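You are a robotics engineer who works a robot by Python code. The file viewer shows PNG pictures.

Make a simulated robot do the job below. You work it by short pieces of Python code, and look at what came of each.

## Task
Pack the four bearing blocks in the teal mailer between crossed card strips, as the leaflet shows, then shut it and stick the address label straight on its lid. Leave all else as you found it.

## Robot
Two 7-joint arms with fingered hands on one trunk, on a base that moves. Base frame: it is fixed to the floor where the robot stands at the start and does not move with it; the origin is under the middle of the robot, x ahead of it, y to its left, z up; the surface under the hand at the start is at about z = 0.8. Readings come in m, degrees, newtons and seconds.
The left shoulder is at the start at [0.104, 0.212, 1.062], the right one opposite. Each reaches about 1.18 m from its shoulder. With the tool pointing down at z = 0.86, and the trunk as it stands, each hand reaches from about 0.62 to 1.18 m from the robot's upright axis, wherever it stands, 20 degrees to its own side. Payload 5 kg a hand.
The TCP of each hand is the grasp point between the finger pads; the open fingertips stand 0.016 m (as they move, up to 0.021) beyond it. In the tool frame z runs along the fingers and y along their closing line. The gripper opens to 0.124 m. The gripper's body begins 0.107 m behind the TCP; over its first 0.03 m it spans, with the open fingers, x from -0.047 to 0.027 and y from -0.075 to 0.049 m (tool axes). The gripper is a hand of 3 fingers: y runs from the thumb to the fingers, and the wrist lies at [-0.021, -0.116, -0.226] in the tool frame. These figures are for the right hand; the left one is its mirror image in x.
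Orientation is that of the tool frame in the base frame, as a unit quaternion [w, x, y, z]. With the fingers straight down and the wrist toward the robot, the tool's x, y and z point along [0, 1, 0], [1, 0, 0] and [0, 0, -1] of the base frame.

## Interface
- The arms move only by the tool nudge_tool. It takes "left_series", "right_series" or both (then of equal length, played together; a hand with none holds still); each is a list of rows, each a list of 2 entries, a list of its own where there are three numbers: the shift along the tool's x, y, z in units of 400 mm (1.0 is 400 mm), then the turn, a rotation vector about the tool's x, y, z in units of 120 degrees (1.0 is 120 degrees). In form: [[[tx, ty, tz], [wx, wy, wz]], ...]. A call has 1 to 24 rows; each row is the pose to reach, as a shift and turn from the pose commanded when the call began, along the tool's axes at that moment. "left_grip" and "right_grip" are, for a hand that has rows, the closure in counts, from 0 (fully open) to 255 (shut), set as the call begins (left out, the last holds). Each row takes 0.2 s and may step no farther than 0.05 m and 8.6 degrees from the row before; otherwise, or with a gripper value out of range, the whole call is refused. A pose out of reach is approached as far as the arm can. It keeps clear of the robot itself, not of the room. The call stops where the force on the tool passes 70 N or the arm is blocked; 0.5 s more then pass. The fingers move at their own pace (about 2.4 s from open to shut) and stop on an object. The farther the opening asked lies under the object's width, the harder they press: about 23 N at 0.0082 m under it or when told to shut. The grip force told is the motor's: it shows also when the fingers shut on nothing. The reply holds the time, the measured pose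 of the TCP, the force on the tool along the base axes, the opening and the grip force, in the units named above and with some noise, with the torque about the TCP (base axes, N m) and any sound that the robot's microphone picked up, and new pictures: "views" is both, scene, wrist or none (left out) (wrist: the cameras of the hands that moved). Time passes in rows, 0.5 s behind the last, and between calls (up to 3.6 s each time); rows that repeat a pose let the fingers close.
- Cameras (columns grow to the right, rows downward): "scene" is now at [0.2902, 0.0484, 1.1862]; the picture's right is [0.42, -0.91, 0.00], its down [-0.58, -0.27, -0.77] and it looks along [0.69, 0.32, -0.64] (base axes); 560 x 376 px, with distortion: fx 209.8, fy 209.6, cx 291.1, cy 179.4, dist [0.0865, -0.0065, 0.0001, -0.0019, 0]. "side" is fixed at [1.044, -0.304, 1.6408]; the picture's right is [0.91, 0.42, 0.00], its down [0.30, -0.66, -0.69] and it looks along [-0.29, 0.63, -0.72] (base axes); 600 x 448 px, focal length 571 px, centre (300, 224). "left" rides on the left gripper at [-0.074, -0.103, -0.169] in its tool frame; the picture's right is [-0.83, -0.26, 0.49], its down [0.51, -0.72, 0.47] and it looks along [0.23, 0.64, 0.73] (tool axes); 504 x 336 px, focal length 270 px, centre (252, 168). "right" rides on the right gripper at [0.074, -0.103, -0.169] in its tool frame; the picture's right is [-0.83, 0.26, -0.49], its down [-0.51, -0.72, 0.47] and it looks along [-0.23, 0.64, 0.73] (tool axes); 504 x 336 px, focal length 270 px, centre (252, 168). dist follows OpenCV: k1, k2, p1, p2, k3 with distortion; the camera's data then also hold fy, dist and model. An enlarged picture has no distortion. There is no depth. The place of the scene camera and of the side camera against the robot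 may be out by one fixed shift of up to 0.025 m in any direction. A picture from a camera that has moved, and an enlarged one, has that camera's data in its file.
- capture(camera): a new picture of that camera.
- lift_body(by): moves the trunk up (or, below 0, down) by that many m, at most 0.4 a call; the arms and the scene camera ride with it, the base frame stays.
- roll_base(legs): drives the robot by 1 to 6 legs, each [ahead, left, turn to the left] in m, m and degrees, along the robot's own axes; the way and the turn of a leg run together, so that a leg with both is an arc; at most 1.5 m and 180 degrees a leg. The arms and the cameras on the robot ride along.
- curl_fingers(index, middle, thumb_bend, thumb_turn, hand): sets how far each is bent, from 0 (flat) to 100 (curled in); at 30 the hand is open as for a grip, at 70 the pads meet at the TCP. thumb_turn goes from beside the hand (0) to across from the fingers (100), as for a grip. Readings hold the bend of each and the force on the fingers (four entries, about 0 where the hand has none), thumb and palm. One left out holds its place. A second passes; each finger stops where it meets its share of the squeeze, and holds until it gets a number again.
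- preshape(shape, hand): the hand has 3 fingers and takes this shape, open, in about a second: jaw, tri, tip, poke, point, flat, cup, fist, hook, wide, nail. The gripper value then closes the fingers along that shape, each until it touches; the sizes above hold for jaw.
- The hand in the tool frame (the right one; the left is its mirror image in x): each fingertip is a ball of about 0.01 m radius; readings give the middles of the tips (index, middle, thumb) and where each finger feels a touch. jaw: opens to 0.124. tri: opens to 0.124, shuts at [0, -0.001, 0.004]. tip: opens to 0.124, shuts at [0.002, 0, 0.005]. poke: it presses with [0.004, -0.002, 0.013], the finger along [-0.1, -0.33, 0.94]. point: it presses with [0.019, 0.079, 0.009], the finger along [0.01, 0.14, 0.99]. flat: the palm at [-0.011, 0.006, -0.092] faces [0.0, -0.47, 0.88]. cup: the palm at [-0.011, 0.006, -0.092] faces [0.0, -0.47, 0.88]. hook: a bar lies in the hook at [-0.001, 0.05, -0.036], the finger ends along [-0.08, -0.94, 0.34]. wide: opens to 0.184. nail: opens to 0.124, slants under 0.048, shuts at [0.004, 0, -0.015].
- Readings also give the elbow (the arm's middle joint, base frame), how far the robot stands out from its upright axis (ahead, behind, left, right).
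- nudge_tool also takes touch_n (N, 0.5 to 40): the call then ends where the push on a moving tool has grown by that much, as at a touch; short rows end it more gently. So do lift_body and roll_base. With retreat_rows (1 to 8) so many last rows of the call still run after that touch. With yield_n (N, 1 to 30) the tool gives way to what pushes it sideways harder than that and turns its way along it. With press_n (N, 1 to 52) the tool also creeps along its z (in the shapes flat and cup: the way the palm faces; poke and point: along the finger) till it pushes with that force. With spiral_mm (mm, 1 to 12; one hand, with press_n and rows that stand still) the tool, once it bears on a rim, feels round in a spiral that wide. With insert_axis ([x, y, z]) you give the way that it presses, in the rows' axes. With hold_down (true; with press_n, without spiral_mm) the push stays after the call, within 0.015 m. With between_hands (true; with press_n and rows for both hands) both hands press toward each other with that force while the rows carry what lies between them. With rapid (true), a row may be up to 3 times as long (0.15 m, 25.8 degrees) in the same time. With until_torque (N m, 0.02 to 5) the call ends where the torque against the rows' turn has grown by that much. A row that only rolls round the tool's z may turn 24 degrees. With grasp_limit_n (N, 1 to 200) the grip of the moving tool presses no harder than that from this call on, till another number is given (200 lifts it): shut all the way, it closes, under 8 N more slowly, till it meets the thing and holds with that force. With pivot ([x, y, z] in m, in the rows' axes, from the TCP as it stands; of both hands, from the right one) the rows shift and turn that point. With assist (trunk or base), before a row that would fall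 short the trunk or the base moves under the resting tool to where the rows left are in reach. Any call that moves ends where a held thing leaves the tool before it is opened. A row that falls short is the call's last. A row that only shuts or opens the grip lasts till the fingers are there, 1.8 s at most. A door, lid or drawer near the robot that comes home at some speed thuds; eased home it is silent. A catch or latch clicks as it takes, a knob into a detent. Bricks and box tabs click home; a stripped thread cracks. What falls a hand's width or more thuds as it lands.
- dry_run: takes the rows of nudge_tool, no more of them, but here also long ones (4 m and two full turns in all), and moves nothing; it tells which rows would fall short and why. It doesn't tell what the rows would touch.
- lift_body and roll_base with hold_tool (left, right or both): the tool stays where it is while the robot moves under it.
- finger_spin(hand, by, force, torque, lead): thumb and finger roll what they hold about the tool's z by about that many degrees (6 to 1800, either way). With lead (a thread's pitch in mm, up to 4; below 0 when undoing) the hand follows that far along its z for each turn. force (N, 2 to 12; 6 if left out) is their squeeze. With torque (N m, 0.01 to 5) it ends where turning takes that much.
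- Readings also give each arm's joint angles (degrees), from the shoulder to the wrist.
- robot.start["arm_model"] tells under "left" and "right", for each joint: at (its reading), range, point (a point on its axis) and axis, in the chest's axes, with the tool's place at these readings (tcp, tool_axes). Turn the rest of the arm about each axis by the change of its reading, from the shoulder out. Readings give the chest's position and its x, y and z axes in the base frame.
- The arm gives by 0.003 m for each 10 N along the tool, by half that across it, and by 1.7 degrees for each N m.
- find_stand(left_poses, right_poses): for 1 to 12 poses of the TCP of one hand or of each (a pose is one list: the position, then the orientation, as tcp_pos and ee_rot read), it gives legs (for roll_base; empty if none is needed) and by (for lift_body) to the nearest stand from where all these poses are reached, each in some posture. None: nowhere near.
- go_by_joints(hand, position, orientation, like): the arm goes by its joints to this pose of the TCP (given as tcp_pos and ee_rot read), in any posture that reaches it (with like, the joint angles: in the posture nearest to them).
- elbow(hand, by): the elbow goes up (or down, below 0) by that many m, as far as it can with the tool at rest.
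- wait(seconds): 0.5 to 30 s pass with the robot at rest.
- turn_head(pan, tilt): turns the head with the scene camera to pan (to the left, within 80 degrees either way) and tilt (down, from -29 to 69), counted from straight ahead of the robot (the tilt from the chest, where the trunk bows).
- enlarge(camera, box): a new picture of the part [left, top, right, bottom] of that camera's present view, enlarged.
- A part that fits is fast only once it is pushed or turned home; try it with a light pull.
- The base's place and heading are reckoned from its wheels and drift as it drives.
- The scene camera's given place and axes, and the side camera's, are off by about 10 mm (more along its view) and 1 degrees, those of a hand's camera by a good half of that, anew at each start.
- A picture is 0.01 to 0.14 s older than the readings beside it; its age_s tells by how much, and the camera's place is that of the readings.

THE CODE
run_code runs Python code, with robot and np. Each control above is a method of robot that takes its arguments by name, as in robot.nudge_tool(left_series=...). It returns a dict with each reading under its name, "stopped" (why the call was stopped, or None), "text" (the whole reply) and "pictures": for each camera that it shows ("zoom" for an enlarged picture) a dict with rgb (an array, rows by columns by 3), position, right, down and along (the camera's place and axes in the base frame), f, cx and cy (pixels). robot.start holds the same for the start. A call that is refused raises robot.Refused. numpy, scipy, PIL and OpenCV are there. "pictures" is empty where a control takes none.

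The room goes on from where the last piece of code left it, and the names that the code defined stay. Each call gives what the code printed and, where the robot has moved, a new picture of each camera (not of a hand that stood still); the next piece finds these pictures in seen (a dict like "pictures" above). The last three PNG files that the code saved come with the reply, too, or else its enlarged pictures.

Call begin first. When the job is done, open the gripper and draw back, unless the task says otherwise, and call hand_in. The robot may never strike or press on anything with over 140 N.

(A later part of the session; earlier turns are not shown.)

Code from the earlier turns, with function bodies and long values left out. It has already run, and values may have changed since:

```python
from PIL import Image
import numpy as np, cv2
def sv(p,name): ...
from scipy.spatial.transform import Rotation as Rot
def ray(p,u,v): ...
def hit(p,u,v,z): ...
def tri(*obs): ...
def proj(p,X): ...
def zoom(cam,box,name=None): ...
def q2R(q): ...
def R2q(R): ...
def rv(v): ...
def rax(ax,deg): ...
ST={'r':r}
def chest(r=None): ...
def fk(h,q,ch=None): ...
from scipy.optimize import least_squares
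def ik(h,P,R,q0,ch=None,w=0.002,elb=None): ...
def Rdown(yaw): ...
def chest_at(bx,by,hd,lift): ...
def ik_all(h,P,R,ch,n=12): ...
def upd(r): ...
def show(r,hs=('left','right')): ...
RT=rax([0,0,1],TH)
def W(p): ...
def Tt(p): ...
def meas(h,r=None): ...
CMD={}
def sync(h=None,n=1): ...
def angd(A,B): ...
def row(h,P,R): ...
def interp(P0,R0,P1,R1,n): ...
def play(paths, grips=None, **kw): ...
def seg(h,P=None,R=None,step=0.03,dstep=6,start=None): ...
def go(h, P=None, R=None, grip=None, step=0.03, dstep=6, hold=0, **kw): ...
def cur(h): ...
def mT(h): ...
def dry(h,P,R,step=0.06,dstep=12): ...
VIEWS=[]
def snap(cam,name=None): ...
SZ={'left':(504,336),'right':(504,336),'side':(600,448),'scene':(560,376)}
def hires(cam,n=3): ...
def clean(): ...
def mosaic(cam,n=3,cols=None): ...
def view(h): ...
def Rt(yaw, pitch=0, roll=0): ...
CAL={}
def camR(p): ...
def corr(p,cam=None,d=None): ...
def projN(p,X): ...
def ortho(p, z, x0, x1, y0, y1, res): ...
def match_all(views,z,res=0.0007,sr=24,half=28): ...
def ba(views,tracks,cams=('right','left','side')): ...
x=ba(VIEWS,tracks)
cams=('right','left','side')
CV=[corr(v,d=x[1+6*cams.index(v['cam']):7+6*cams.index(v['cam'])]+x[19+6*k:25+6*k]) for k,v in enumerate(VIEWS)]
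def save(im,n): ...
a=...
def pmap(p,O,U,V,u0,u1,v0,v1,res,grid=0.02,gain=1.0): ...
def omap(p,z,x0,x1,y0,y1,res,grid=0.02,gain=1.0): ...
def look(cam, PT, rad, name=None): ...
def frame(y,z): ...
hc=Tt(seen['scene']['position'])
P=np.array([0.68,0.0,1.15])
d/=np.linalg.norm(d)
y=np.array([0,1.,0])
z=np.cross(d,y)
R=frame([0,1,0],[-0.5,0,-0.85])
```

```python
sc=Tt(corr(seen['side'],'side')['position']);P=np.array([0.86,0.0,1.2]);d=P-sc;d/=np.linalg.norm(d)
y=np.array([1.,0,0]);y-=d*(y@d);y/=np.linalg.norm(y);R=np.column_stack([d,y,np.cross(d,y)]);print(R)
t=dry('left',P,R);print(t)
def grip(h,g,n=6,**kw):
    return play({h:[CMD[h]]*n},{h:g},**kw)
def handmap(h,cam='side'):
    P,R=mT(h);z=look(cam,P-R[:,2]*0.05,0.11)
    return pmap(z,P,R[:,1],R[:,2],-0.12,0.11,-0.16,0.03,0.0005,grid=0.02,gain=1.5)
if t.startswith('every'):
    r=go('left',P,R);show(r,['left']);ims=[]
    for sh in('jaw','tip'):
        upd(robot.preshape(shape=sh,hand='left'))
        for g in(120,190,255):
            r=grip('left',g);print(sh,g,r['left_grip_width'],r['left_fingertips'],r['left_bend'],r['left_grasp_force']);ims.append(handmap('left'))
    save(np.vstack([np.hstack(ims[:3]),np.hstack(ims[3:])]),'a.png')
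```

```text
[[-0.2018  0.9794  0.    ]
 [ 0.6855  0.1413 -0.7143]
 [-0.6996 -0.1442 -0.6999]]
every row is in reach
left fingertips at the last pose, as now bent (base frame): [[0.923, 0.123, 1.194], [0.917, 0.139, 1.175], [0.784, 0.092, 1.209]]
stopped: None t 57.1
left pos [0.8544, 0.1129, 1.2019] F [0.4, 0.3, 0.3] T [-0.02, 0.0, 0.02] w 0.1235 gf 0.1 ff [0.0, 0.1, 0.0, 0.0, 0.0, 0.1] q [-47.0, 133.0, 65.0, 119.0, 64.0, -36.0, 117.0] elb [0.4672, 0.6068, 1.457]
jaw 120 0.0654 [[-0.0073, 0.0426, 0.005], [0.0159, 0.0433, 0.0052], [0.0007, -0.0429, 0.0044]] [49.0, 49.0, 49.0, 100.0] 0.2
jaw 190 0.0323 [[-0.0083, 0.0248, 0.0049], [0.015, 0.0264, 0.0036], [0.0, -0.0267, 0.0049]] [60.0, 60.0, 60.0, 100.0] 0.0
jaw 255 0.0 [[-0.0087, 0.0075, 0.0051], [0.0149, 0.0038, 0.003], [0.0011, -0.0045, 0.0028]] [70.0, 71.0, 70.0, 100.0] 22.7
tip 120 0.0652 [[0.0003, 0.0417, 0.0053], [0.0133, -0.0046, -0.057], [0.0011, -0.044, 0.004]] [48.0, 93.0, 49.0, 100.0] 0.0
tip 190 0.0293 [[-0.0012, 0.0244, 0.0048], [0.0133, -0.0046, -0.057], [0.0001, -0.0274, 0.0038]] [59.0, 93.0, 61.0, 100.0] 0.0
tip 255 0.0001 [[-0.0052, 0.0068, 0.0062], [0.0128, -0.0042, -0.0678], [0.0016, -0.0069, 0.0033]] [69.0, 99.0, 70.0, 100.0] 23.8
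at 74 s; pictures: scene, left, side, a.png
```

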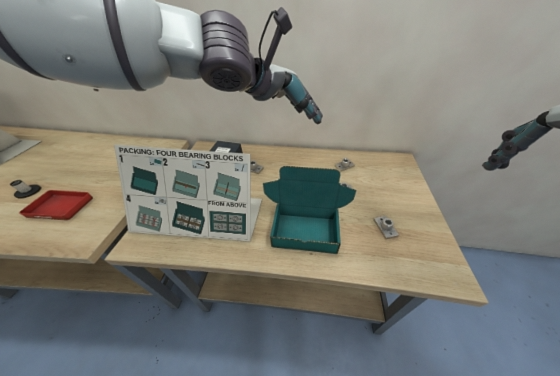

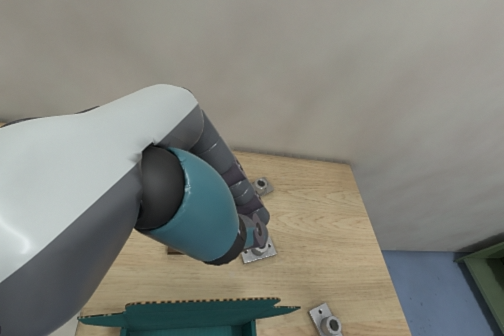

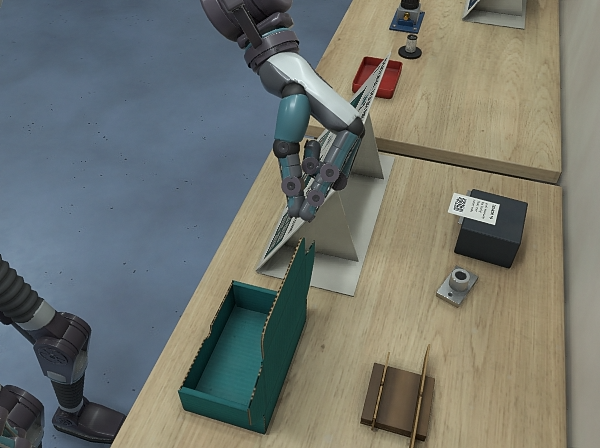

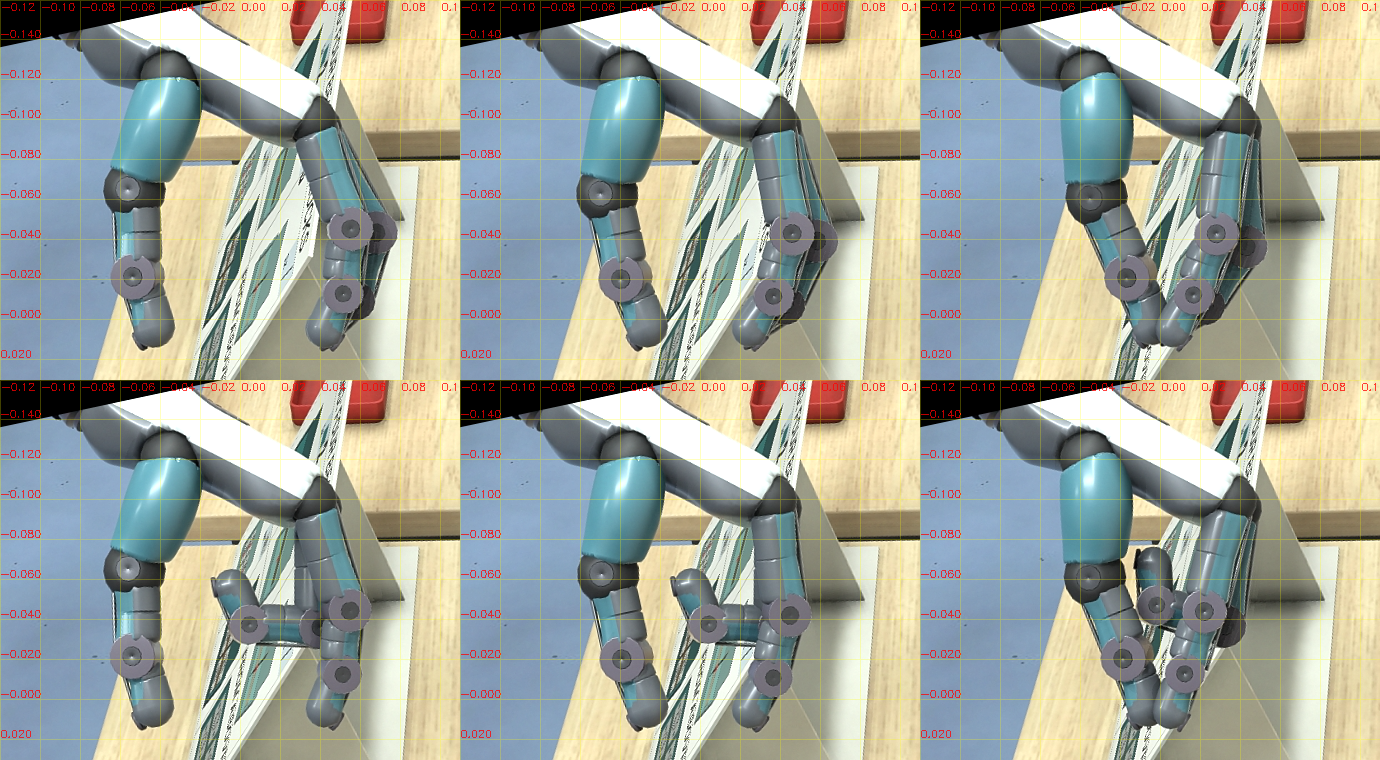

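```python
upd(robot.preshape(shape='jaw',hand='left'))
r=go('left',(0.66,0.36,1.25),Rt(-20,10,0),grip=0);show(r,['left'])
pl=corr(snap('left')[0]);ps=corr(snap('side')[0])
X,e=tri((pl,292,90),(ps,342,185));print(Tt(X),e)
X,e=tri((pl,375,184),(ps,257,271));print(Tt(X),e)
X,e=tri((pl,137,264),(ps,390,52));print(Tt(X),e)
save(CV[13]['rgb'],'a.png')
```

```text
stopped: None t 78.6
left pos [0.6072, 0.4442, 1.2488] F [-0.2, -0.1, 0.9] T [-0.05, 0.01, -0.02] w 0.1225 gf 0.0 ff [0.0, 0.0, 0.0, 0.0, 0.0, 0.1] q [-20.0, 95.0, 60.0, 130.0, 96.0, -79.0, 25.0] elb [0.1848, 0.7178, 1.3733]
[0.8636 0.1924 1.0677] [0.0015 0.0015]
[0.7146 0.1885 0.8128] [0.0012 0.0012]
[0.8597 0.6032 1.0695] [0.0003 0.0003]
at 79 s; pictures: scene, left, side, a.png
```

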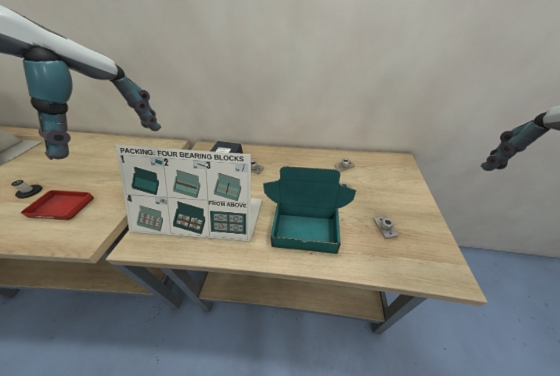

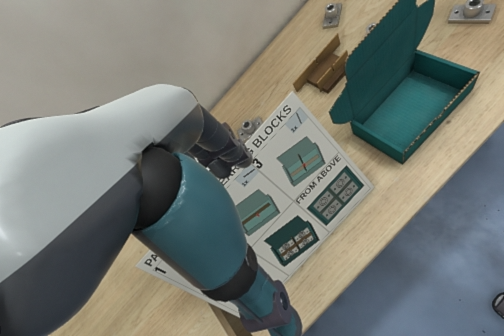

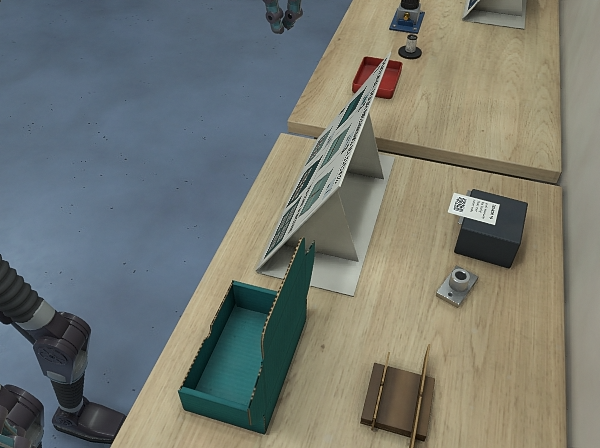

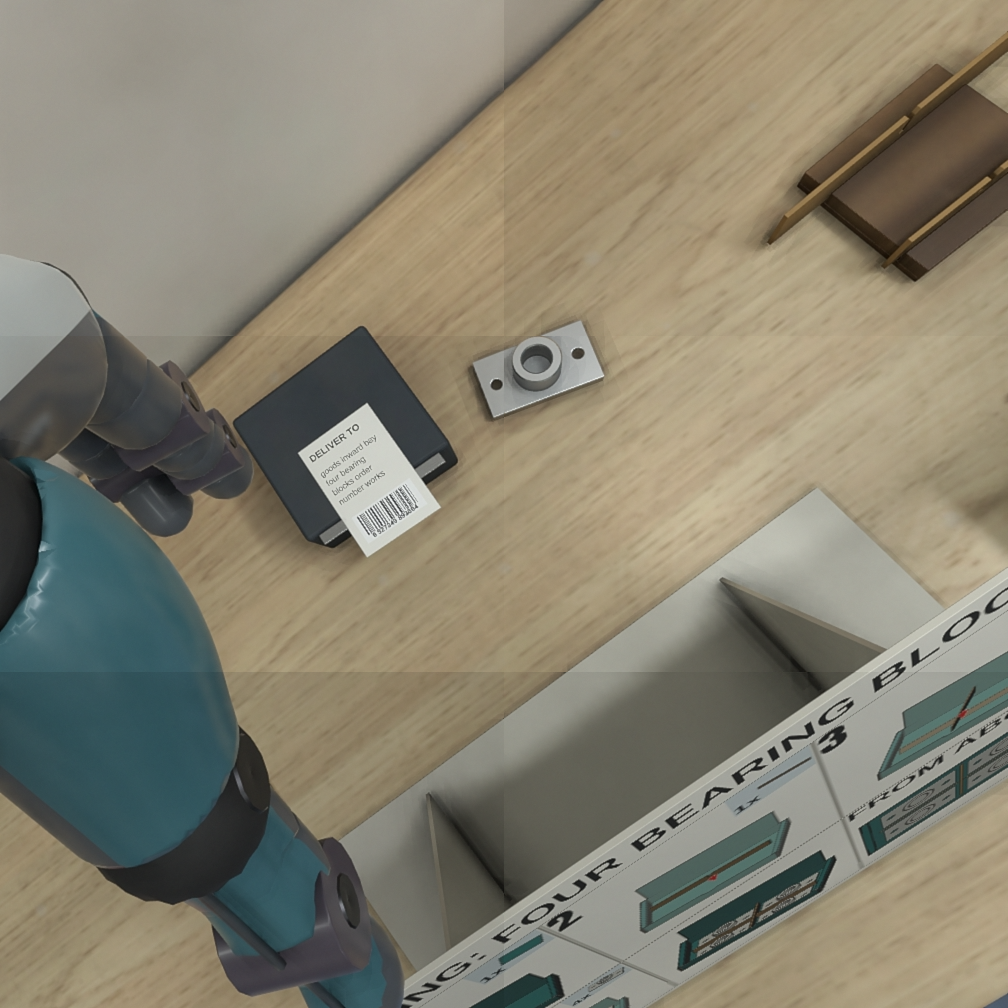

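```python
def polypts(vs,d=0.008):
    out=[]
    for a,b in zip(vs[:-1],vs[1:]):
        a=np.array(a,float);b=np.array(b,float);n=max(2,int(np.linalg.norm(b-a)/d));out+=list(np.linspace(a,b,n))
    return np.array(out)
lidyz=[(0.103,0.868),(0.156,0.925),(0.156,0.974),(0.103,0.993),(0.098,1.055),(-0.084,1.055),(-0.089,0.993),(-0.141,0.974),(-0.141,0.925),(-0.089,0.868)]
OBS={'lid':np.vstack([polypts([(0.832,y,z) for y,z in lidyz]),[(0.832,y,z) for y in np.arange(-0.08,0.1,0.015) for z in np.arange(0.87,1.05,0.015)]]),
     'leaf':np.array([(0.712+0.151*t,y,0.805+0.264*t) for t in np.linspace(0,1,30) for y in np.linspace(0.189,0.604,30)]),
     'disp':np.array([(x,y,0.885) for x in np.linspace(1.06,1.18,10) for y in np.linspace(0.335,0.44,10)]),
     'table':np.array([(x,y,0.8) for x in np.arange(0.62,1.28,0.02) for y in np.arange(-0.5,1.2,0.02)]),
     'wall':np.array([(1.285,y,z) for z in np.arange(0.8,1.5,0.02) for y in np.arange(-0.6,0.9,0.02)])}
def segd(X,a,b):
    t=np.clip((X-a)@(b-a)/max((b-a)@(b-a),1e-9),0,1);return np.linalg.norm(X-a-t[:,None]*(b-a),axis=1).min()
def caps(h,q,ch=None):
    P,R,pts,_=fk(h,q,ch);m=1 if h=='right' else -1
    def T(x,y,z): return P+R@np.array([m*x,y,z])
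    u=(pts[5]-pts[4]);u/=np.linalg.norm(u)
    C={'upper':(pts[2],pts[3],0.09),'fore':(pts[3]*0.5+pts[4]*0.5,pts[5]-u*0.15,0.085),'fore2':(pts[5]-u*0.15,pts[5],0.056),'wrist':(pts[5],pts[6],0.045),'palm':(pts[6],T(-0.01,0.02,-0.11),0.036),'thumb':(T(0,-0.035,-0.12),T(0,-0.045,-0.07),0.02),'cam':(T(0.074,-0.103,-0.169),T(0.07,-0.11,-0.18),0.022)}
    return {k:(Tt(a),Tt(b),r_) for k,(a,b,r_) in C.items()}
def clear(h,q=None,ch=None,thr=0.06):
    q=ST['r'][h+'_joint angles'] if q is None else q;out=[]
    for k,(a,b,r_) in caps(h,q,ch).items():
        for n,X in OBS.items():
            d=segd(X,a,b)-r_
            if d<thr:out.append((round(float(d),3),k,n))
    return sorted(out)
def predict(h,wps,q=None,n=4,verbose=True):
    q=np.array(ST['r'][h+'_joint angles'] if q is None else q);P0,R0=CMD[h]
    for P,R in wps:
        worst={}
        for p,r_ in interp(P0,R0,W(P),RT@R,n):
            q,e,a,pts=ik(h,p,r_,q)
            for d,k,o in clear(h,q): worst[k,o]=min(d,worst.get((k,o),1))
        P0,R0=W(P),RT@R
        if verbose:print(np.round(P,3),'err %.3f %.1f'%(e,a),q.round(0),'elb',Tt(pts[3]).round(2),sorted((d,)+k for k,d in worst.items())[:4])
    return q
RL=Rt(0,0,20);print(RL)
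predict('right',[((0.95,-0.2,1.15),RL),((1.048,-0.02,1.1),RL),((1.048,-0.02,0.92),RL),((1.048,-0.02,0.843),RL)])
```

```text
[[ 0.      1.      0.    ]
 [ 0.9397  0.      0.342 ]
 [ 0.342   0.     -0.9397]]
[ 0.95 -0.2   1.15] err 0.000 0.0 [ 97.  57. -72. 105.  70. -62.  56.] elb [ 0.51 -0.59  1.28] []
[ 1.048 -0.02   1.1  ] err 0.000 0.0 [ 97.  34. -76.  87.  60. -61.  63.] elb [ 0.63 -0.44  1.25] []
[ 1.048 -0.02   0.92 ] err 0.000 0.0 [ 86.  32. -80.  82.  50. -49.  65.] elb [ 0.62 -0.43  1.17] []
[ 1.048 -0.02   0.843] err 0.000 0.0 [ 82.  30. -82.  76.  47. -43.  65.] elb [ 0.61 -0.41  1.14] [(0.04, 'fore2', 'lid'), (0.046, 'fore', 'lid')]
at 79 s; pictures: none, as the robot has not moved
```

```python
r=go('right',(0.95,-0.2,1.15),RL,grip=212)
r=go('right',(1.048,-0.02,1.1),RL)
print(clear('right'))
r=go('right',(1.048,-0.02,0.95),RL);show(r,['right']);print(clear('right'))
r=go('right',(1.048,-0.02,0.885),RL,step=0.015);show(r,['right']);print(clear('right'))
def tips(h):
    P,R=mT(h);return P+np.array(ST['r'][h+'_fingertips'])@R.T
print(tips('right'),r['right_fingertips'])
z=look('right',(1.048,0.0,0.85),0.07,'a.png')
save(omap(z,0.8485,0.97,1.08,-0.1,0.12,0.0003,grid=0.01),'b.png')
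z=look('side',(1.03,-0.02,0.87),0.09,'c.png')
```

```text
[]
stopped: None t 87.1
right pos [1.0411, 0.1154, 0.9503] F [-0.7, -0.2, 0.1] T [-0.02, 0.02, -0.02] w 0.0213 gf 0.1 ff [0.0, 0.1, 0.1, 0.1, 0.1, 0.1] q [90.0, 33.0, -83.0, 84.0, 53.0, -50.0, 67.0] elb [0.6813, -0.3524, 1.1958]
[]
stopped: None t 88.6
right pos [1.041, 0.1173, 0.8869] F [-0.4, 0.3, 0.6] T [0.02, 0.01, 0.03] w 0.0213 gf 0.1 ff [0.1, 0.0, 0.0, 0.0, 0.0, 0.1] q [86.0, 31.0, -84.0, 80.0, 49.0, -45.0, 67.0] elb [0.6752, -0.3407, 1.1667]
[(0.049, 'fore2', 'lid')]
[[ 1.0667 -0.0103  0.8849]
 [ 1.0677 -0.0319  0.8779]
 [ 1.0269 -0.0184  0.8844]] [[0.008, 0.0193, 0.005], [-0.0147, 0.0203, 0.0043], [0.0003, -0.0205, 0.0028]]
at 89 s; pictures: scene, right, side, a.png, b.png, c.png
```

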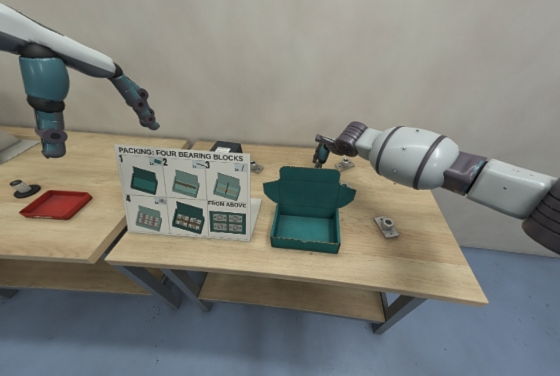

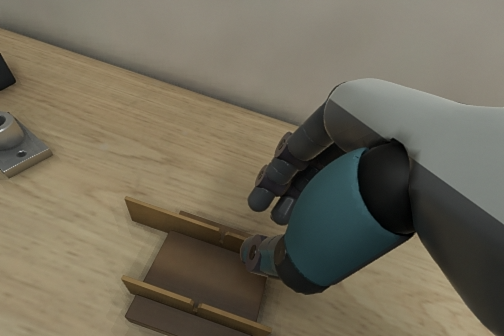

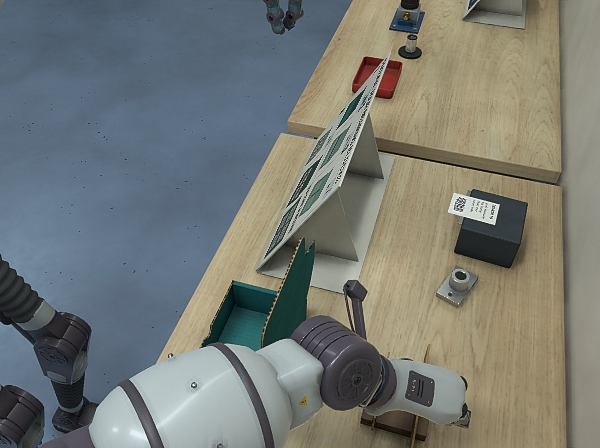

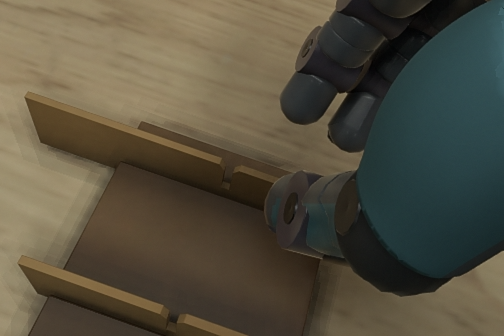

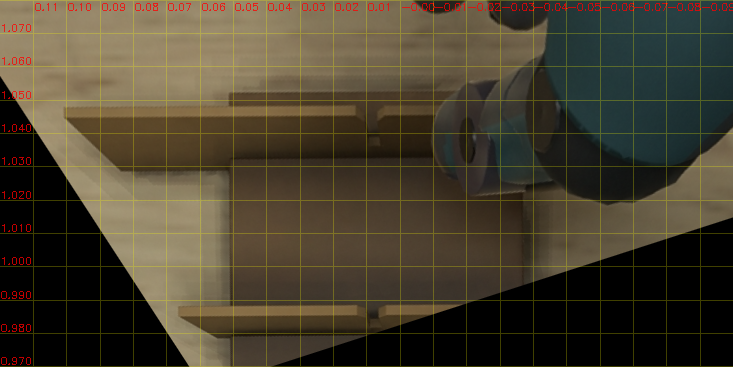

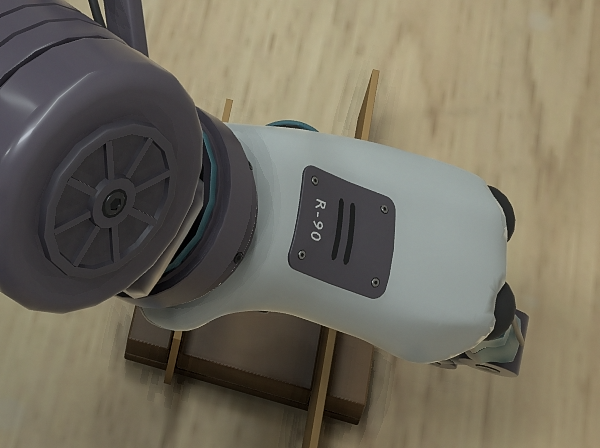

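```python
def avg(n=5,hs=('left','right'),set_=True,verbose=True):
    rs=[upd(robot.wait(seconds=0.5)) for _ in range(n)];out={}
    for h in hs:
        Ps=np.array([r[h+'_tcp_pos'] for r in rs]);R=Rot.from_matrix([q2R(r[h+'_ee_rot']) for r in rs]).mean().as_matrix()
        F=np.array([r[h+'_force'] for r in rs])
        if verbose:print(h,'mean',Tt(Ps.mean(0)),'sd',Ps.std(0),'vs cmd',Tt(Ps.mean(0)-CMD[h][0]),np.degrees(Tt(Rot.from_matrix(R@CMD[h][1].T).as_rotvec())).round(2),'F',Tt(F.mean(0)).round(2),F.std(0).round(2))
        out[h]=(Ps.mean(0),R)
        if set_:CMD[h]=out[h]
    return out
avg(8)
r=go('right',(1.048,-0.02,0.843),RL,step=0.008,touch_n=4);show(r,['right']);print(clear('right'))
print(tips('right'))
z=look('right',(1.048,0.0,0.84),0.06,'a.png')
```

```text
left mean [0.6604 0.3605 1.2502] sd [0. 0. 0.] vs cmd [0.0004 0.0005 0.0002] [ 0.03 -0.05 -0.06] F [-0.05  0.17 -0.06] [0.66 0.31 0.39]
right mean [ 1.0472 -0.0198  0.8867] sd [0.     0.     0.0001] vs cmd [-0.0008  0.0002  0.0017] [-0.14 -0.06  0.06] F [-0.36  0.05 -0.26] [0.59 0.6  0.26]
stopped: None t 94.8
right pos [1.041, 0.1178, 0.8407] F [0.4, 0.0, 0.2] T [0.01, -0.02, 0.03] w 0.0213 gf 0.2 ff [0.0, 0.2, 0.0, 0.0, 0.1, 0.0] q [84.0, 30.0, -84.0, 77.0, 48.0, -42.0, 67.0] elb [0.6676, -0.3292, 1.1461]
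[(0.041, 'fore2', 'lid'), (0.048, 'fore', 'lid')]
[[ 1.0667 -0.0098  0.8387]
 [ 1.0678 -0.0313  0.8315]
 [ 1.027  -0.0179  0.8382]]
at 95 s; pictures: scene, right, side, a.png
```

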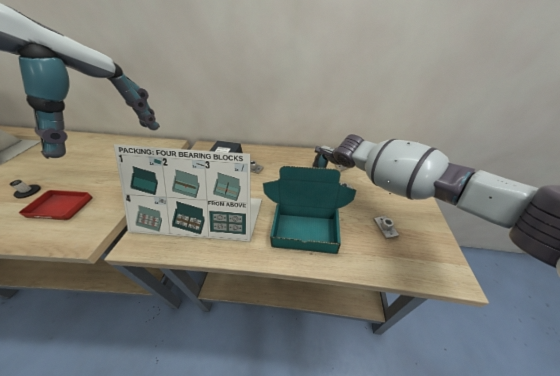

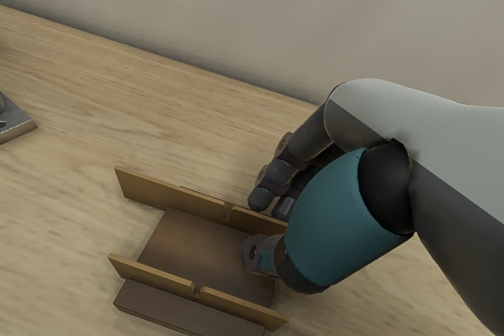

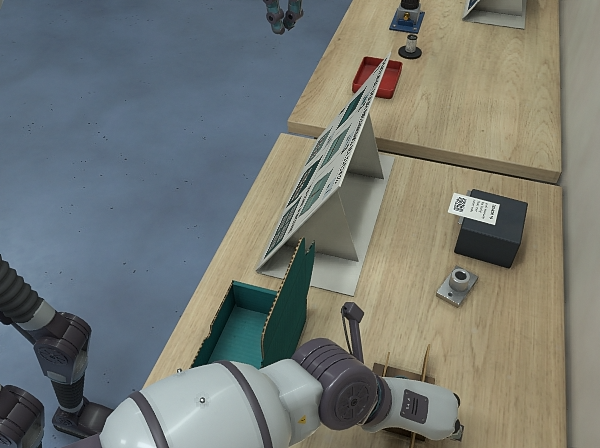

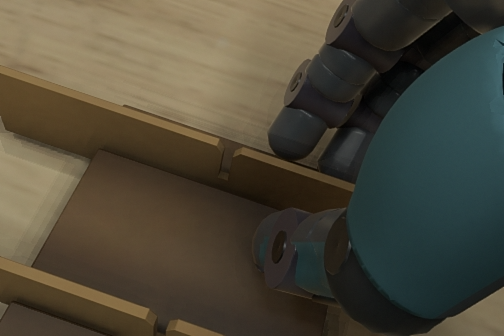

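```python
r=grip('right',255,n=8,grasp_limit_n=10);show(r,['right']);print(r['right_fingertips']);print(tips('right'))
z=look('right',(1.048,0.0,0.84),0.08,'a.png')
P,R=cur('right')
r=go('right',P+[0,0,0.03],step=0.006);show(r,['right']);print(r['right_fingertips'])
z=look('right',(1.048,0.02,0.86),0.08,'b.png')
```

```text
stopped: None t 97.1
right pos [1.0413, 0.1174, 0.8409] F [0.7, 0.9, 1.3] T [-0.02, 0.01, -0.03] w 0.0001 gf 9.6 ff [7.9, 3.2, 0.1, 0.0, 9.8, 0.0] q [84.0, 30.0, -84.0, 77.0, 48.0, -42.0, 67.0] elb [0.6676, -0.3292, 1.1461]
  | right_touch: [[0.0083, 0.0016, 0.006], [-0.017, 0.0017, 0.0071], [-0.0002, -0.0024, 0.0038]]
[[0.0083, 0.0082, 0.0057], [-0.0154, 0.0093, 0.0052], [0.0, -0.01, 0.0043]]
[[ 1.0559 -0.0097  0.8384]
 [ 1.0571 -0.0321  0.8307]
 [ 1.0377 -0.0181  0.8369]]
stopped: None t 99.2
right pos [1.0411, 0.118, 0.8714] F [-0.1, -0.4, 0.0] T [0.01, 0.01, -0.03] w 0.0001 gf 9.8 ff [7.2, 3.1, 0.1, 0.1, 10.0, 0.0] q [86.0, 31.0, -85.0, 79.0, 49.0, -44.0, 67.0] elb [0.6706, -0.3384, 1.162]
  | right_touch: [[0.0085, 0.0, 0.0043], [-0.0157, 0.0017, 0.0047], [0.0005, -0.0016, 0.0042]]
[[0.0072, 0.0072, 0.0048], [-0.0161, 0.0101, 0.0046], [-0.0009, -0.0105, 0.0036]]
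at 99 s; pictures: scene, right, side, a.png, b.png
```

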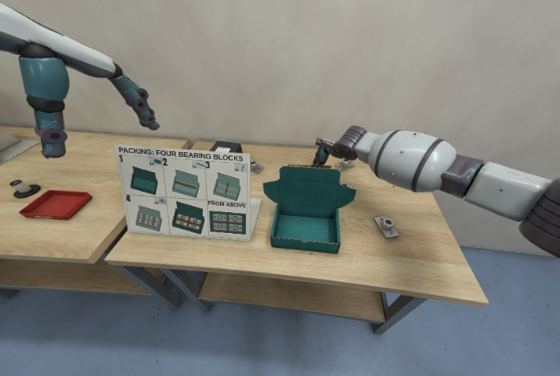

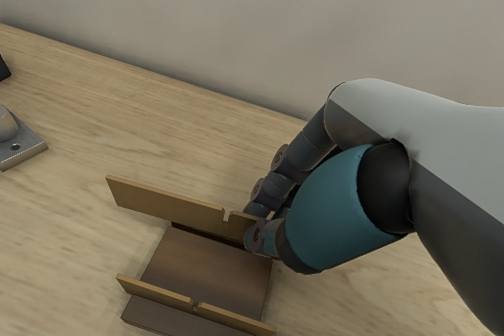

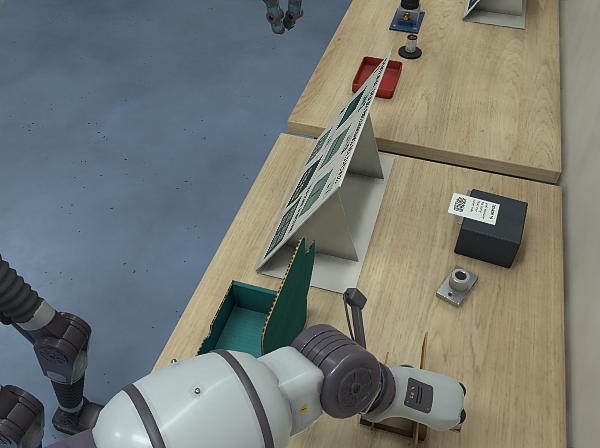

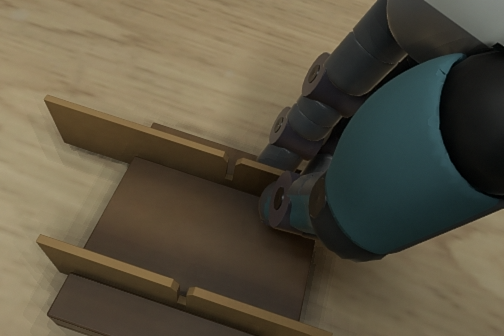

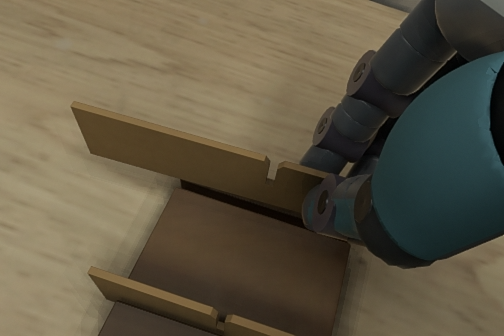

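```python
P,R=cur('right')
r=go('right',(1.04,-0.03,1.15),step=0.025)
predict('right',[((0.755,-0.022,1.15),RL),((0.755,-0.022,0.95),RL),((0.766,-0.022,0.84),RL)])
r=go('right',(0.755,-0.022,1.15),RL,step=0.025);show(r,['right']);print(r['right_fingertips'])
z=look('right',mT('right')[0]+[0,0.04,-0.02],0.08,'a.png')
```

```text
[ 0.755 -0.022  1.15 ] err 0.000 0.0 [102.  50. -78. 134.  56. -77.  92.] elb [ 0.56 -0.55  1.29] []
[ 0.755 -0.022  0.95 ] err 0.000 0.0 [ 85.  50. -88. 130.  31. -66.  96.] elb [ 0.53 -0.55  1.19] [(0.021, 'palm', 'lid')]
[ 0.766 -0.022  0.84 ] err 0.000 0.0 [ 77.  47. -92. 121.  21. -59.  98.] elb [ 0.52 -0.53  1.14] [(0.01, 'palm', 'lid')]
stopped: None t 104.9
right pos [0.7515, 0.0757, 1.1476] F [-0.1, 0.7, -0.9] T [0.04, -0.05, 0.03] w 0.0001 gf 10.5 ff [7.7, 2.9, 0.0, 0.0, 10.7, 0.0] q [102.0, 50.0, -78.0, 134.0, 56.0, -76.0, 93.0] elb [0.6259, -0.4728, 1.2934]
  | right_touch: [[0.0079, 0.0007, 0.0054], [-0.0161, 0.0022, 0.0041], [0.001, -0.0023, 0.0036]]
[[0.0094, 0.0065, 0.0053], [-0.0152, 0.0092, 0.004], [0.0006, -0.0107, 0.0046]]
at 105 s; pictures: scene, right, side, a.png
```

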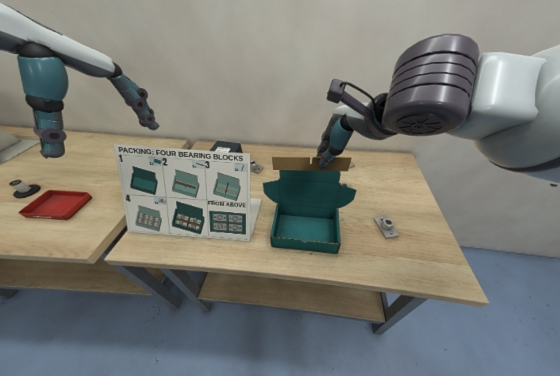

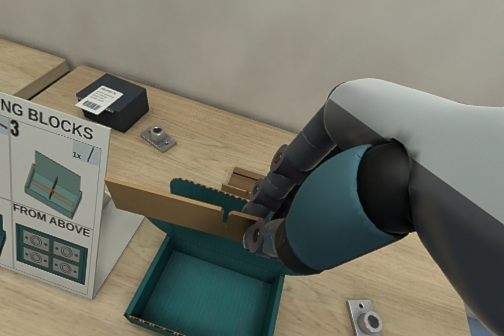

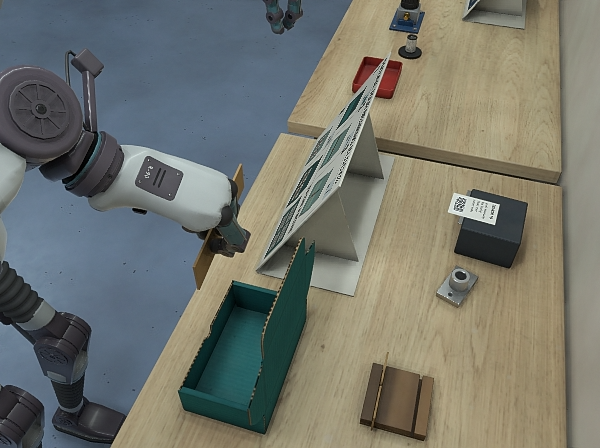

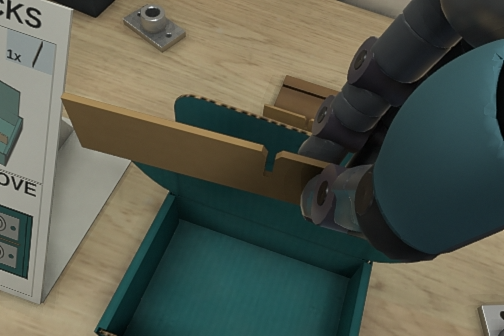

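```python
za=corr(zoom('side',[165,225,255,295],'a.png'),'side')
zb=corr(zoom('right',[95,150,245,250],'b.png'),'right')
zc=corr(zoom('side',[195,150,285,220],'c.png'),'side')
```

```text
at 105 s; pictures: a.png, b.png, c.png
```

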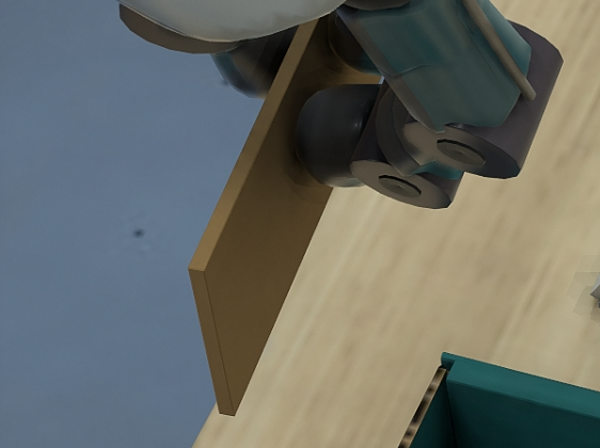

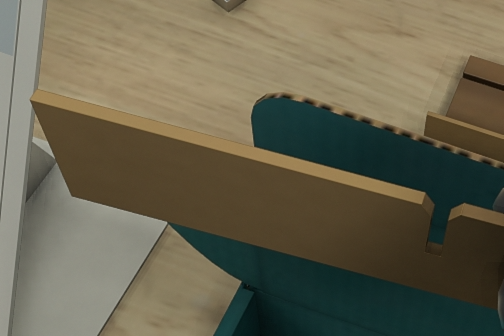

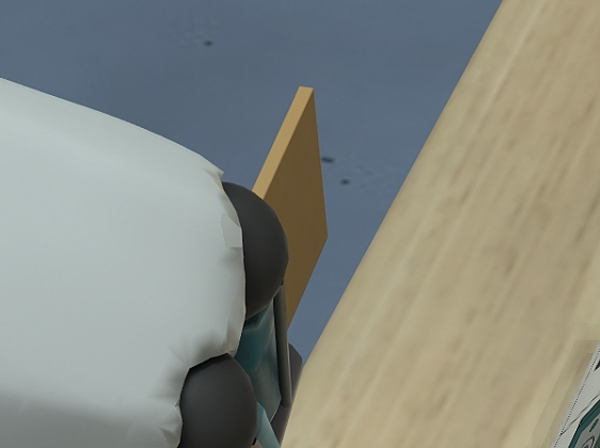

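```python
def fitpose(obs,P0,R0,sig=0.0012,verbose=True):
    cs=sorted({o[0]['cam'] for o in obs})
    def f(x):
        R=rv(x[3:6])@R0;e=[]
        for p,m,uv in obs:
            k=cs.index(p['cam']);X=W(x[:3]+R@np.array(m))+x[6+3*k:9+3*k]
            e+=list(proj(p,X)-uv)
        return np.concatenate([e,x[6:]/sig])
    s=least_squares(f,np.concatenate([P0,np.zeros(3+3*len(cs))]),x_scale=0.001)
    R=rv(s.x[3:6])@R0
    if verbose:
        sd=np.sqrt(np.diag(np.linalg.inv(s.jac.T@s.jac)))
        print('P',s.x[:3],'rot deg',np.degrees(s.x[3:6]).round(2),'+-',np.degrees(sd[3:6]).round(2),'cam off',cs,(s.x[6:]*1000).round(1),'res',s.fun[:2*len(obs)].round(1))
    return s.x[:3],R
LL,HS,TS=0.183,0.042,0.003
a,b,c=TS/2,LL/2,HS/2
obs=[(za,(-a,-b,c),(189.5,268)),(za,(a,-b,c),(204,270.5)),(za,(-a,-b,-c),(220,413)),(za,(a,-b,-c),(234,415.5)),
(zc,(-a,b,c),(300,86.5)),(zc,(a,b,c),(313,88.5)),(zc,(a,b,-c),(328,237)),
(zb,(-a,b,c),(30,100)),(zb,(a,b,c),(36.5,89)),(zb,(-a,b,-c),(72.5,196)),(zb,(-a,0.002,-0.001),(426,252)),(zb,(-a,-0.002,-0.001),(443,256))]
Ps,Rs=fitpose(obs,np.array([0.755,0.008,1.135]),np.eye(3))
print(fitpose(obs[:7],np.array([0.755,0.008,1.135]),np.eye(3))[0],fitpose(obs[7:],np.array([0.755,0.008,1.135]),np.eye(3))[0])
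Ph,Rh=mT('right');print(Ph,Rh)
REL={'right':(Rh.T@(Ps-Ph),Rh.T@Rs)};print(REL)
```

```text
P [0.7511 0.0069 1.1363] rot deg [ 0.12 -0.35  4.47] +- [0.1  0.19 0.05] cam off ['right', 'side'] [-0.9  0.9  0.3  0.9 -0.9 -0.3] res [-1.  -1.1  0.8 -0.7 -0.1  0.5  1.4  0.8 -0.8  0.   0.   0.  -0.5  0.4 -0.  -1.3  1.1 -1.   0.1  0.2 -0.3  1.  -0.7  1.4]
P [0.7512 0.0071 1.1346] rot deg [ 0.35 -0.18  4.35] +- [0.15 0.21 0.08] cam off ['side'] [-0. -0. -0.] res [-1.  -0.3  0.7  0.1 -0.6 -0.1  0.9  0.3 -0.2  0.1  0.6  0.2 -0.4 -0.3]
P [0.7508 0.0079 1.1364] rot deg [ 0.33 -0.85  4.84] +- [0.45 0.44 0.25] cam off ['right'] [ 0. -0.  0.] res [-0.5 -0.1  0.5  0.1 -0.  -0.   0.2 -0.2 -0.2  0.2]
[0.7512 0.0071 1.1346] [0.7508 0.0079 1.1364]
[ 0.755  -0.023   1.1476] [[-0.0031  1.      0.0013]
 [ 0.9378  0.0024  0.3472]
 [ 0.3472  0.0023 -0.9378]]
{'right': (array([ 0.0242, -0.0038,  0.0209]), array([[ 0.0722,  0.9358,  0.345 ],
       [ 0.9971, -0.0755, -0.0037],
       [ 0.0226,  0.3443, -0.9386]]))}
at 105 s; pictures: none, as the robot has not moved
```

```python
def objpose(h):
    P,R=mT(h);return P+R@REL[h][0],R@REL[h][1]
def toolfor(h,Po,Ro):
    R=Ro@REL[h][1].T;return np.array(Po)-R@REL[h][0],R
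def fine(h,P,R=None,n=2,tol=0.0005,**kw):
    # close the loop on the measured pose
    for i in range(n):
        Pm,Rm=mT(h);Pc,Rc=cur(h);e=np.array(P)-Pm
        dR=np.eye(3) if R is None else R@Rm.T
        if np.linalg.norm(e)<tol and angd(dR,np.eye(3))<0.25:break
        r=go(h,Pc+e,dR@Rc,hold=1,**kw)
        if r['stopped']:break
    return mT(h)[0]-P
BX,BY=0.766,0.0076
P,R=toolfor('right',(BX-0.008,BY,0.93),np.eye(3))
r=go('right',P,R,step=0.02);show(r,['right']);print(objpose('right'))
P,R=toolfor('right',(BX-0.004,BY,0.86),np.eye(3))
r=go('right',P,R,step=0.008,touch_n=3);show(r,['right']);print(objpose('right'),r['right_fingertips'])
z=look('right',(BX,0.04,0.85),0.09,'a.png')
z2=look('side',(BX,0.0,0.87),0.12,'b.png')
z3=look('left',(BX,0.0,0.87),0.12,'c.png')
```

```text
stopped: None t 107.5
right pos [0.7566, 0.0767, 0.9394] F [0.6, -0.5, 0.0] T [0.01, 0.01, -0.03] w 0.0001 gf 10.4 ff [7.6, 3.0, 0.0, 0.0, 10.6, 0.0] q [84.0, 49.0, -89.0, 129.0, 29.0, -69.0, 101.0] elb [0.6035, -0.466, 1.1829]
  | right_touch: [[0.0081, 0.0005, 0.0053], [-0.016, 0.0023, 0.0043], [0.0001, -0.0018, 0.0043]]
(array([0.7586, 0.0074, 0.9282]), array([[ 1.    ,  0.0029, -0.0003],
       [-0.0029,  1.    , -0.0019],
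       [ 0.0003,  0.0019,  1.    ]]))
stopped: None t 110.9
right pos [0.7597, 0.0775, 0.8695] F [0.7, 0.3, -0.2] T [-0.01, -0.02, 0.02] w 0.0001 gf 9.9 ff [7.6, 3.0, 0.1, 0.1, 10.6, 0.1] q [79.0, 47.0, -92.0, 124.0, 21.0, -64.0, 103.0] elb [0.5968, -0.4598, 1.1515]
  | right_touch: [[0.0081, 0.0002, 0.0052], [-0.016, 0.0019, 0.0045], [0.0014, -0.0015, 0.0041]]
(array([0.7618, 0.0078, 0.8582]), array([[ 1.    ,  0.0018, -0.0018],
       [-0.0018,  1.    , -0.0006],
       [ 0.0018,  0.0006,  1.    ]])) [[0.0094, 0.0065, 0.0053], [-0.0152, 0.0092, 0.004], [0.0006, -0.0107, 0.0046]]
at 111 s; pictures: scene, right, side, a.png, b.png, c.png
```

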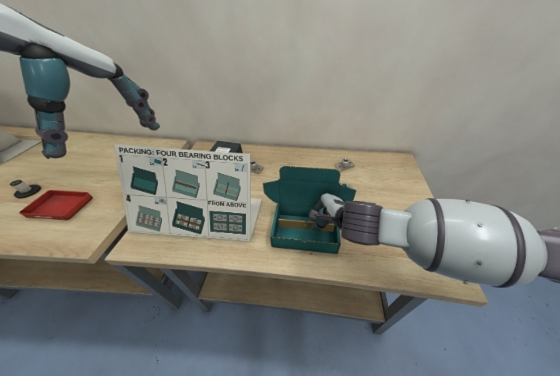

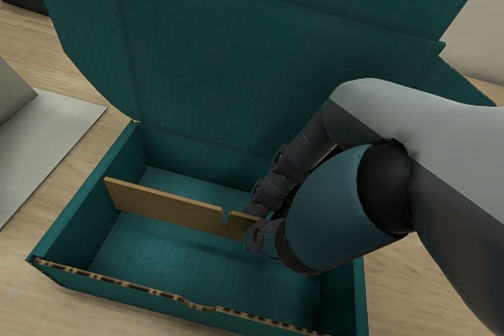

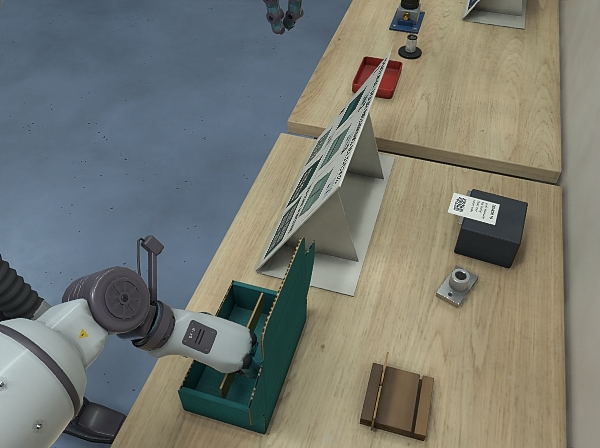

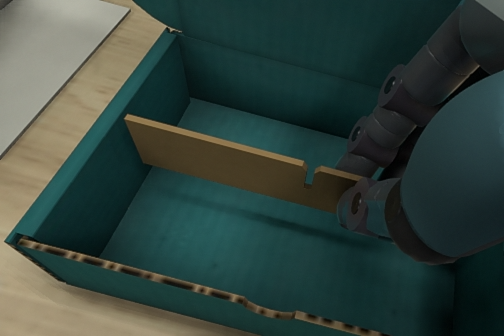

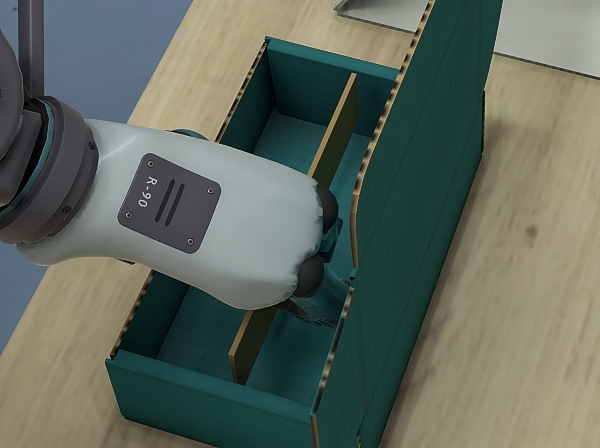

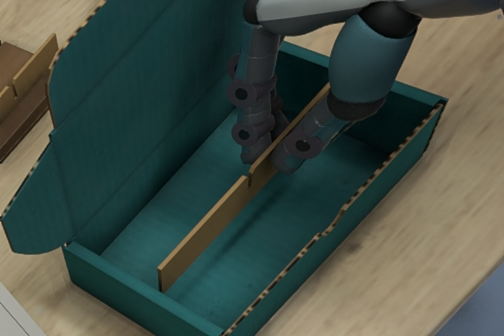

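```python
def boxedges(P,R,s):
    c=[np.array(P)+R@(np.array([i,j,k])*np.array(s)/2) for i in(-1,1) for j in(-1,1) for k in(-1,1)]
    return [(c[i],c[j]) for i in range(8) for j in range(i) if bin(i^j).count('1')==1]
def overlay(p,edges,gain=1.5,col=(255,0,0),im=None,s=2):
    if im is None: im=cv2.resize(np.clip(p['rgb'].astype(float)*gain,0,255).astype(np.uint8),None,fx=s,fy=s,interpolation=cv2.INTER_CUBIC)
    for a,b in edges:
        u=proj(p,W(a))*s-0.5;v=proj(p,W(b))*s-0.5
        cv2.line(im,tuple((u*16).astype(int).tolist()),tuple((v*16).astype(int).tolist()),col,1,cv2.LINE_AA,4)
    return im
BOXIN=boxedges((BX,BY,0.8348),np.eye(3),(0.127,0.2027,0.0605))
P,R=toolfor('right',(BX+0.0005,BY,0.834),np.eye(3))
r=go('right',P,R,step=0.008,touch_n=3)
print(fine('right',P,R));show(ST['r'],['right'])
P,R=cur('right')
r=go('right',P-[0,0,0.014],step=0.001,touch_n=1.5);show(r,['right']);print(objpose('right'),r['right_fingertips'])
avg(3,['right'],set_=False)
E=boxedges(*objpose('right'),(TS,LL,HS))+BOXIN
z=look('right',(BX,0.05,0.835),0.075);save(overlay(z,E),'a.png')
z3=look('left',(BX,0.06,0.835),0.06);save(overlay(z3,E),'b.png')
z2=look('side',(BX,-0.02,0.84),0.09);save(overlay(z2,E),'c.png')
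```

```text
[-0.0003  0.0004  0.0004]
stopped: None t 113.4
right pos [0.7641, 0.0783, 0.8457] F [-0.3, -0.4, -0.4] T [-0.01, 0.0, 0.01] w 0.0001 gf 10.3 ff [7.7, 3.0, 0.0, 0.0, 10.5, 0.0] q [77.0, 46.0, -92.0, 122.0, 20.0, -62.0, 102.0] elb [0.5942, -0.457, 1.1353]
  | right_touch: [[0.0075, -0.0002, 0.0049], [-0.0159, 0.0013, 0.0039], [0.0003, -0.0023, 0.0042]]
STOP stopped in row 10 (right hand): the force on the tool changed by as much as was asked; the commanded pose now lies on the row's line, as far along as the tool got
stopped: stopped in row 10 (right hand): the force on the tool changed by as much as was asked; the commanded pose now lies on the row's line, as far along as the tool got t 115.8
right pos [0.7639, 0.0785, 0.8386] F [0.6, 0.2, 0.5] T [0.02, -0.03, 0.02] w 0.0001 gf 10.3 ff [7.7, 3.0, 0.0, 0.1, 10.8, 0.0] q [77.0, 46.0, -93.0, 121.0, 19.0, -62.0, 103.0] elb [0.5925, -0.4553, 1.1335]
  | right_touch: [[0.0088, -0.0008, 0.0051], [-0.016, 0.0019, 0.0038], [0.0008, -0.003, 0.0037]]
(array([0.7658, 0.0082, 0.8273]), array([[ 1.    , -0.0057, -0.0002],
       [ 0.0057,  1.    , -0.0005],
       [ 0.0002,  0.0005,  1.    ]])) [[0.0094, 0.0065, 0.0053], [-0.0152, 0.0092, 0.004], [0.0006, -0.0107, 0.0046]]
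right mean [ 0.7676 -0.0219  0.8386] sd [0. 0. 0.] vs cmd [0. 0. 0.] [-0.  0.  0.] F [ 0.23 -0.03 -0.07] [0.62 0.08 0.21]
at 117 s; pictures: scene, right, side, a.png, b.png, c.png
```

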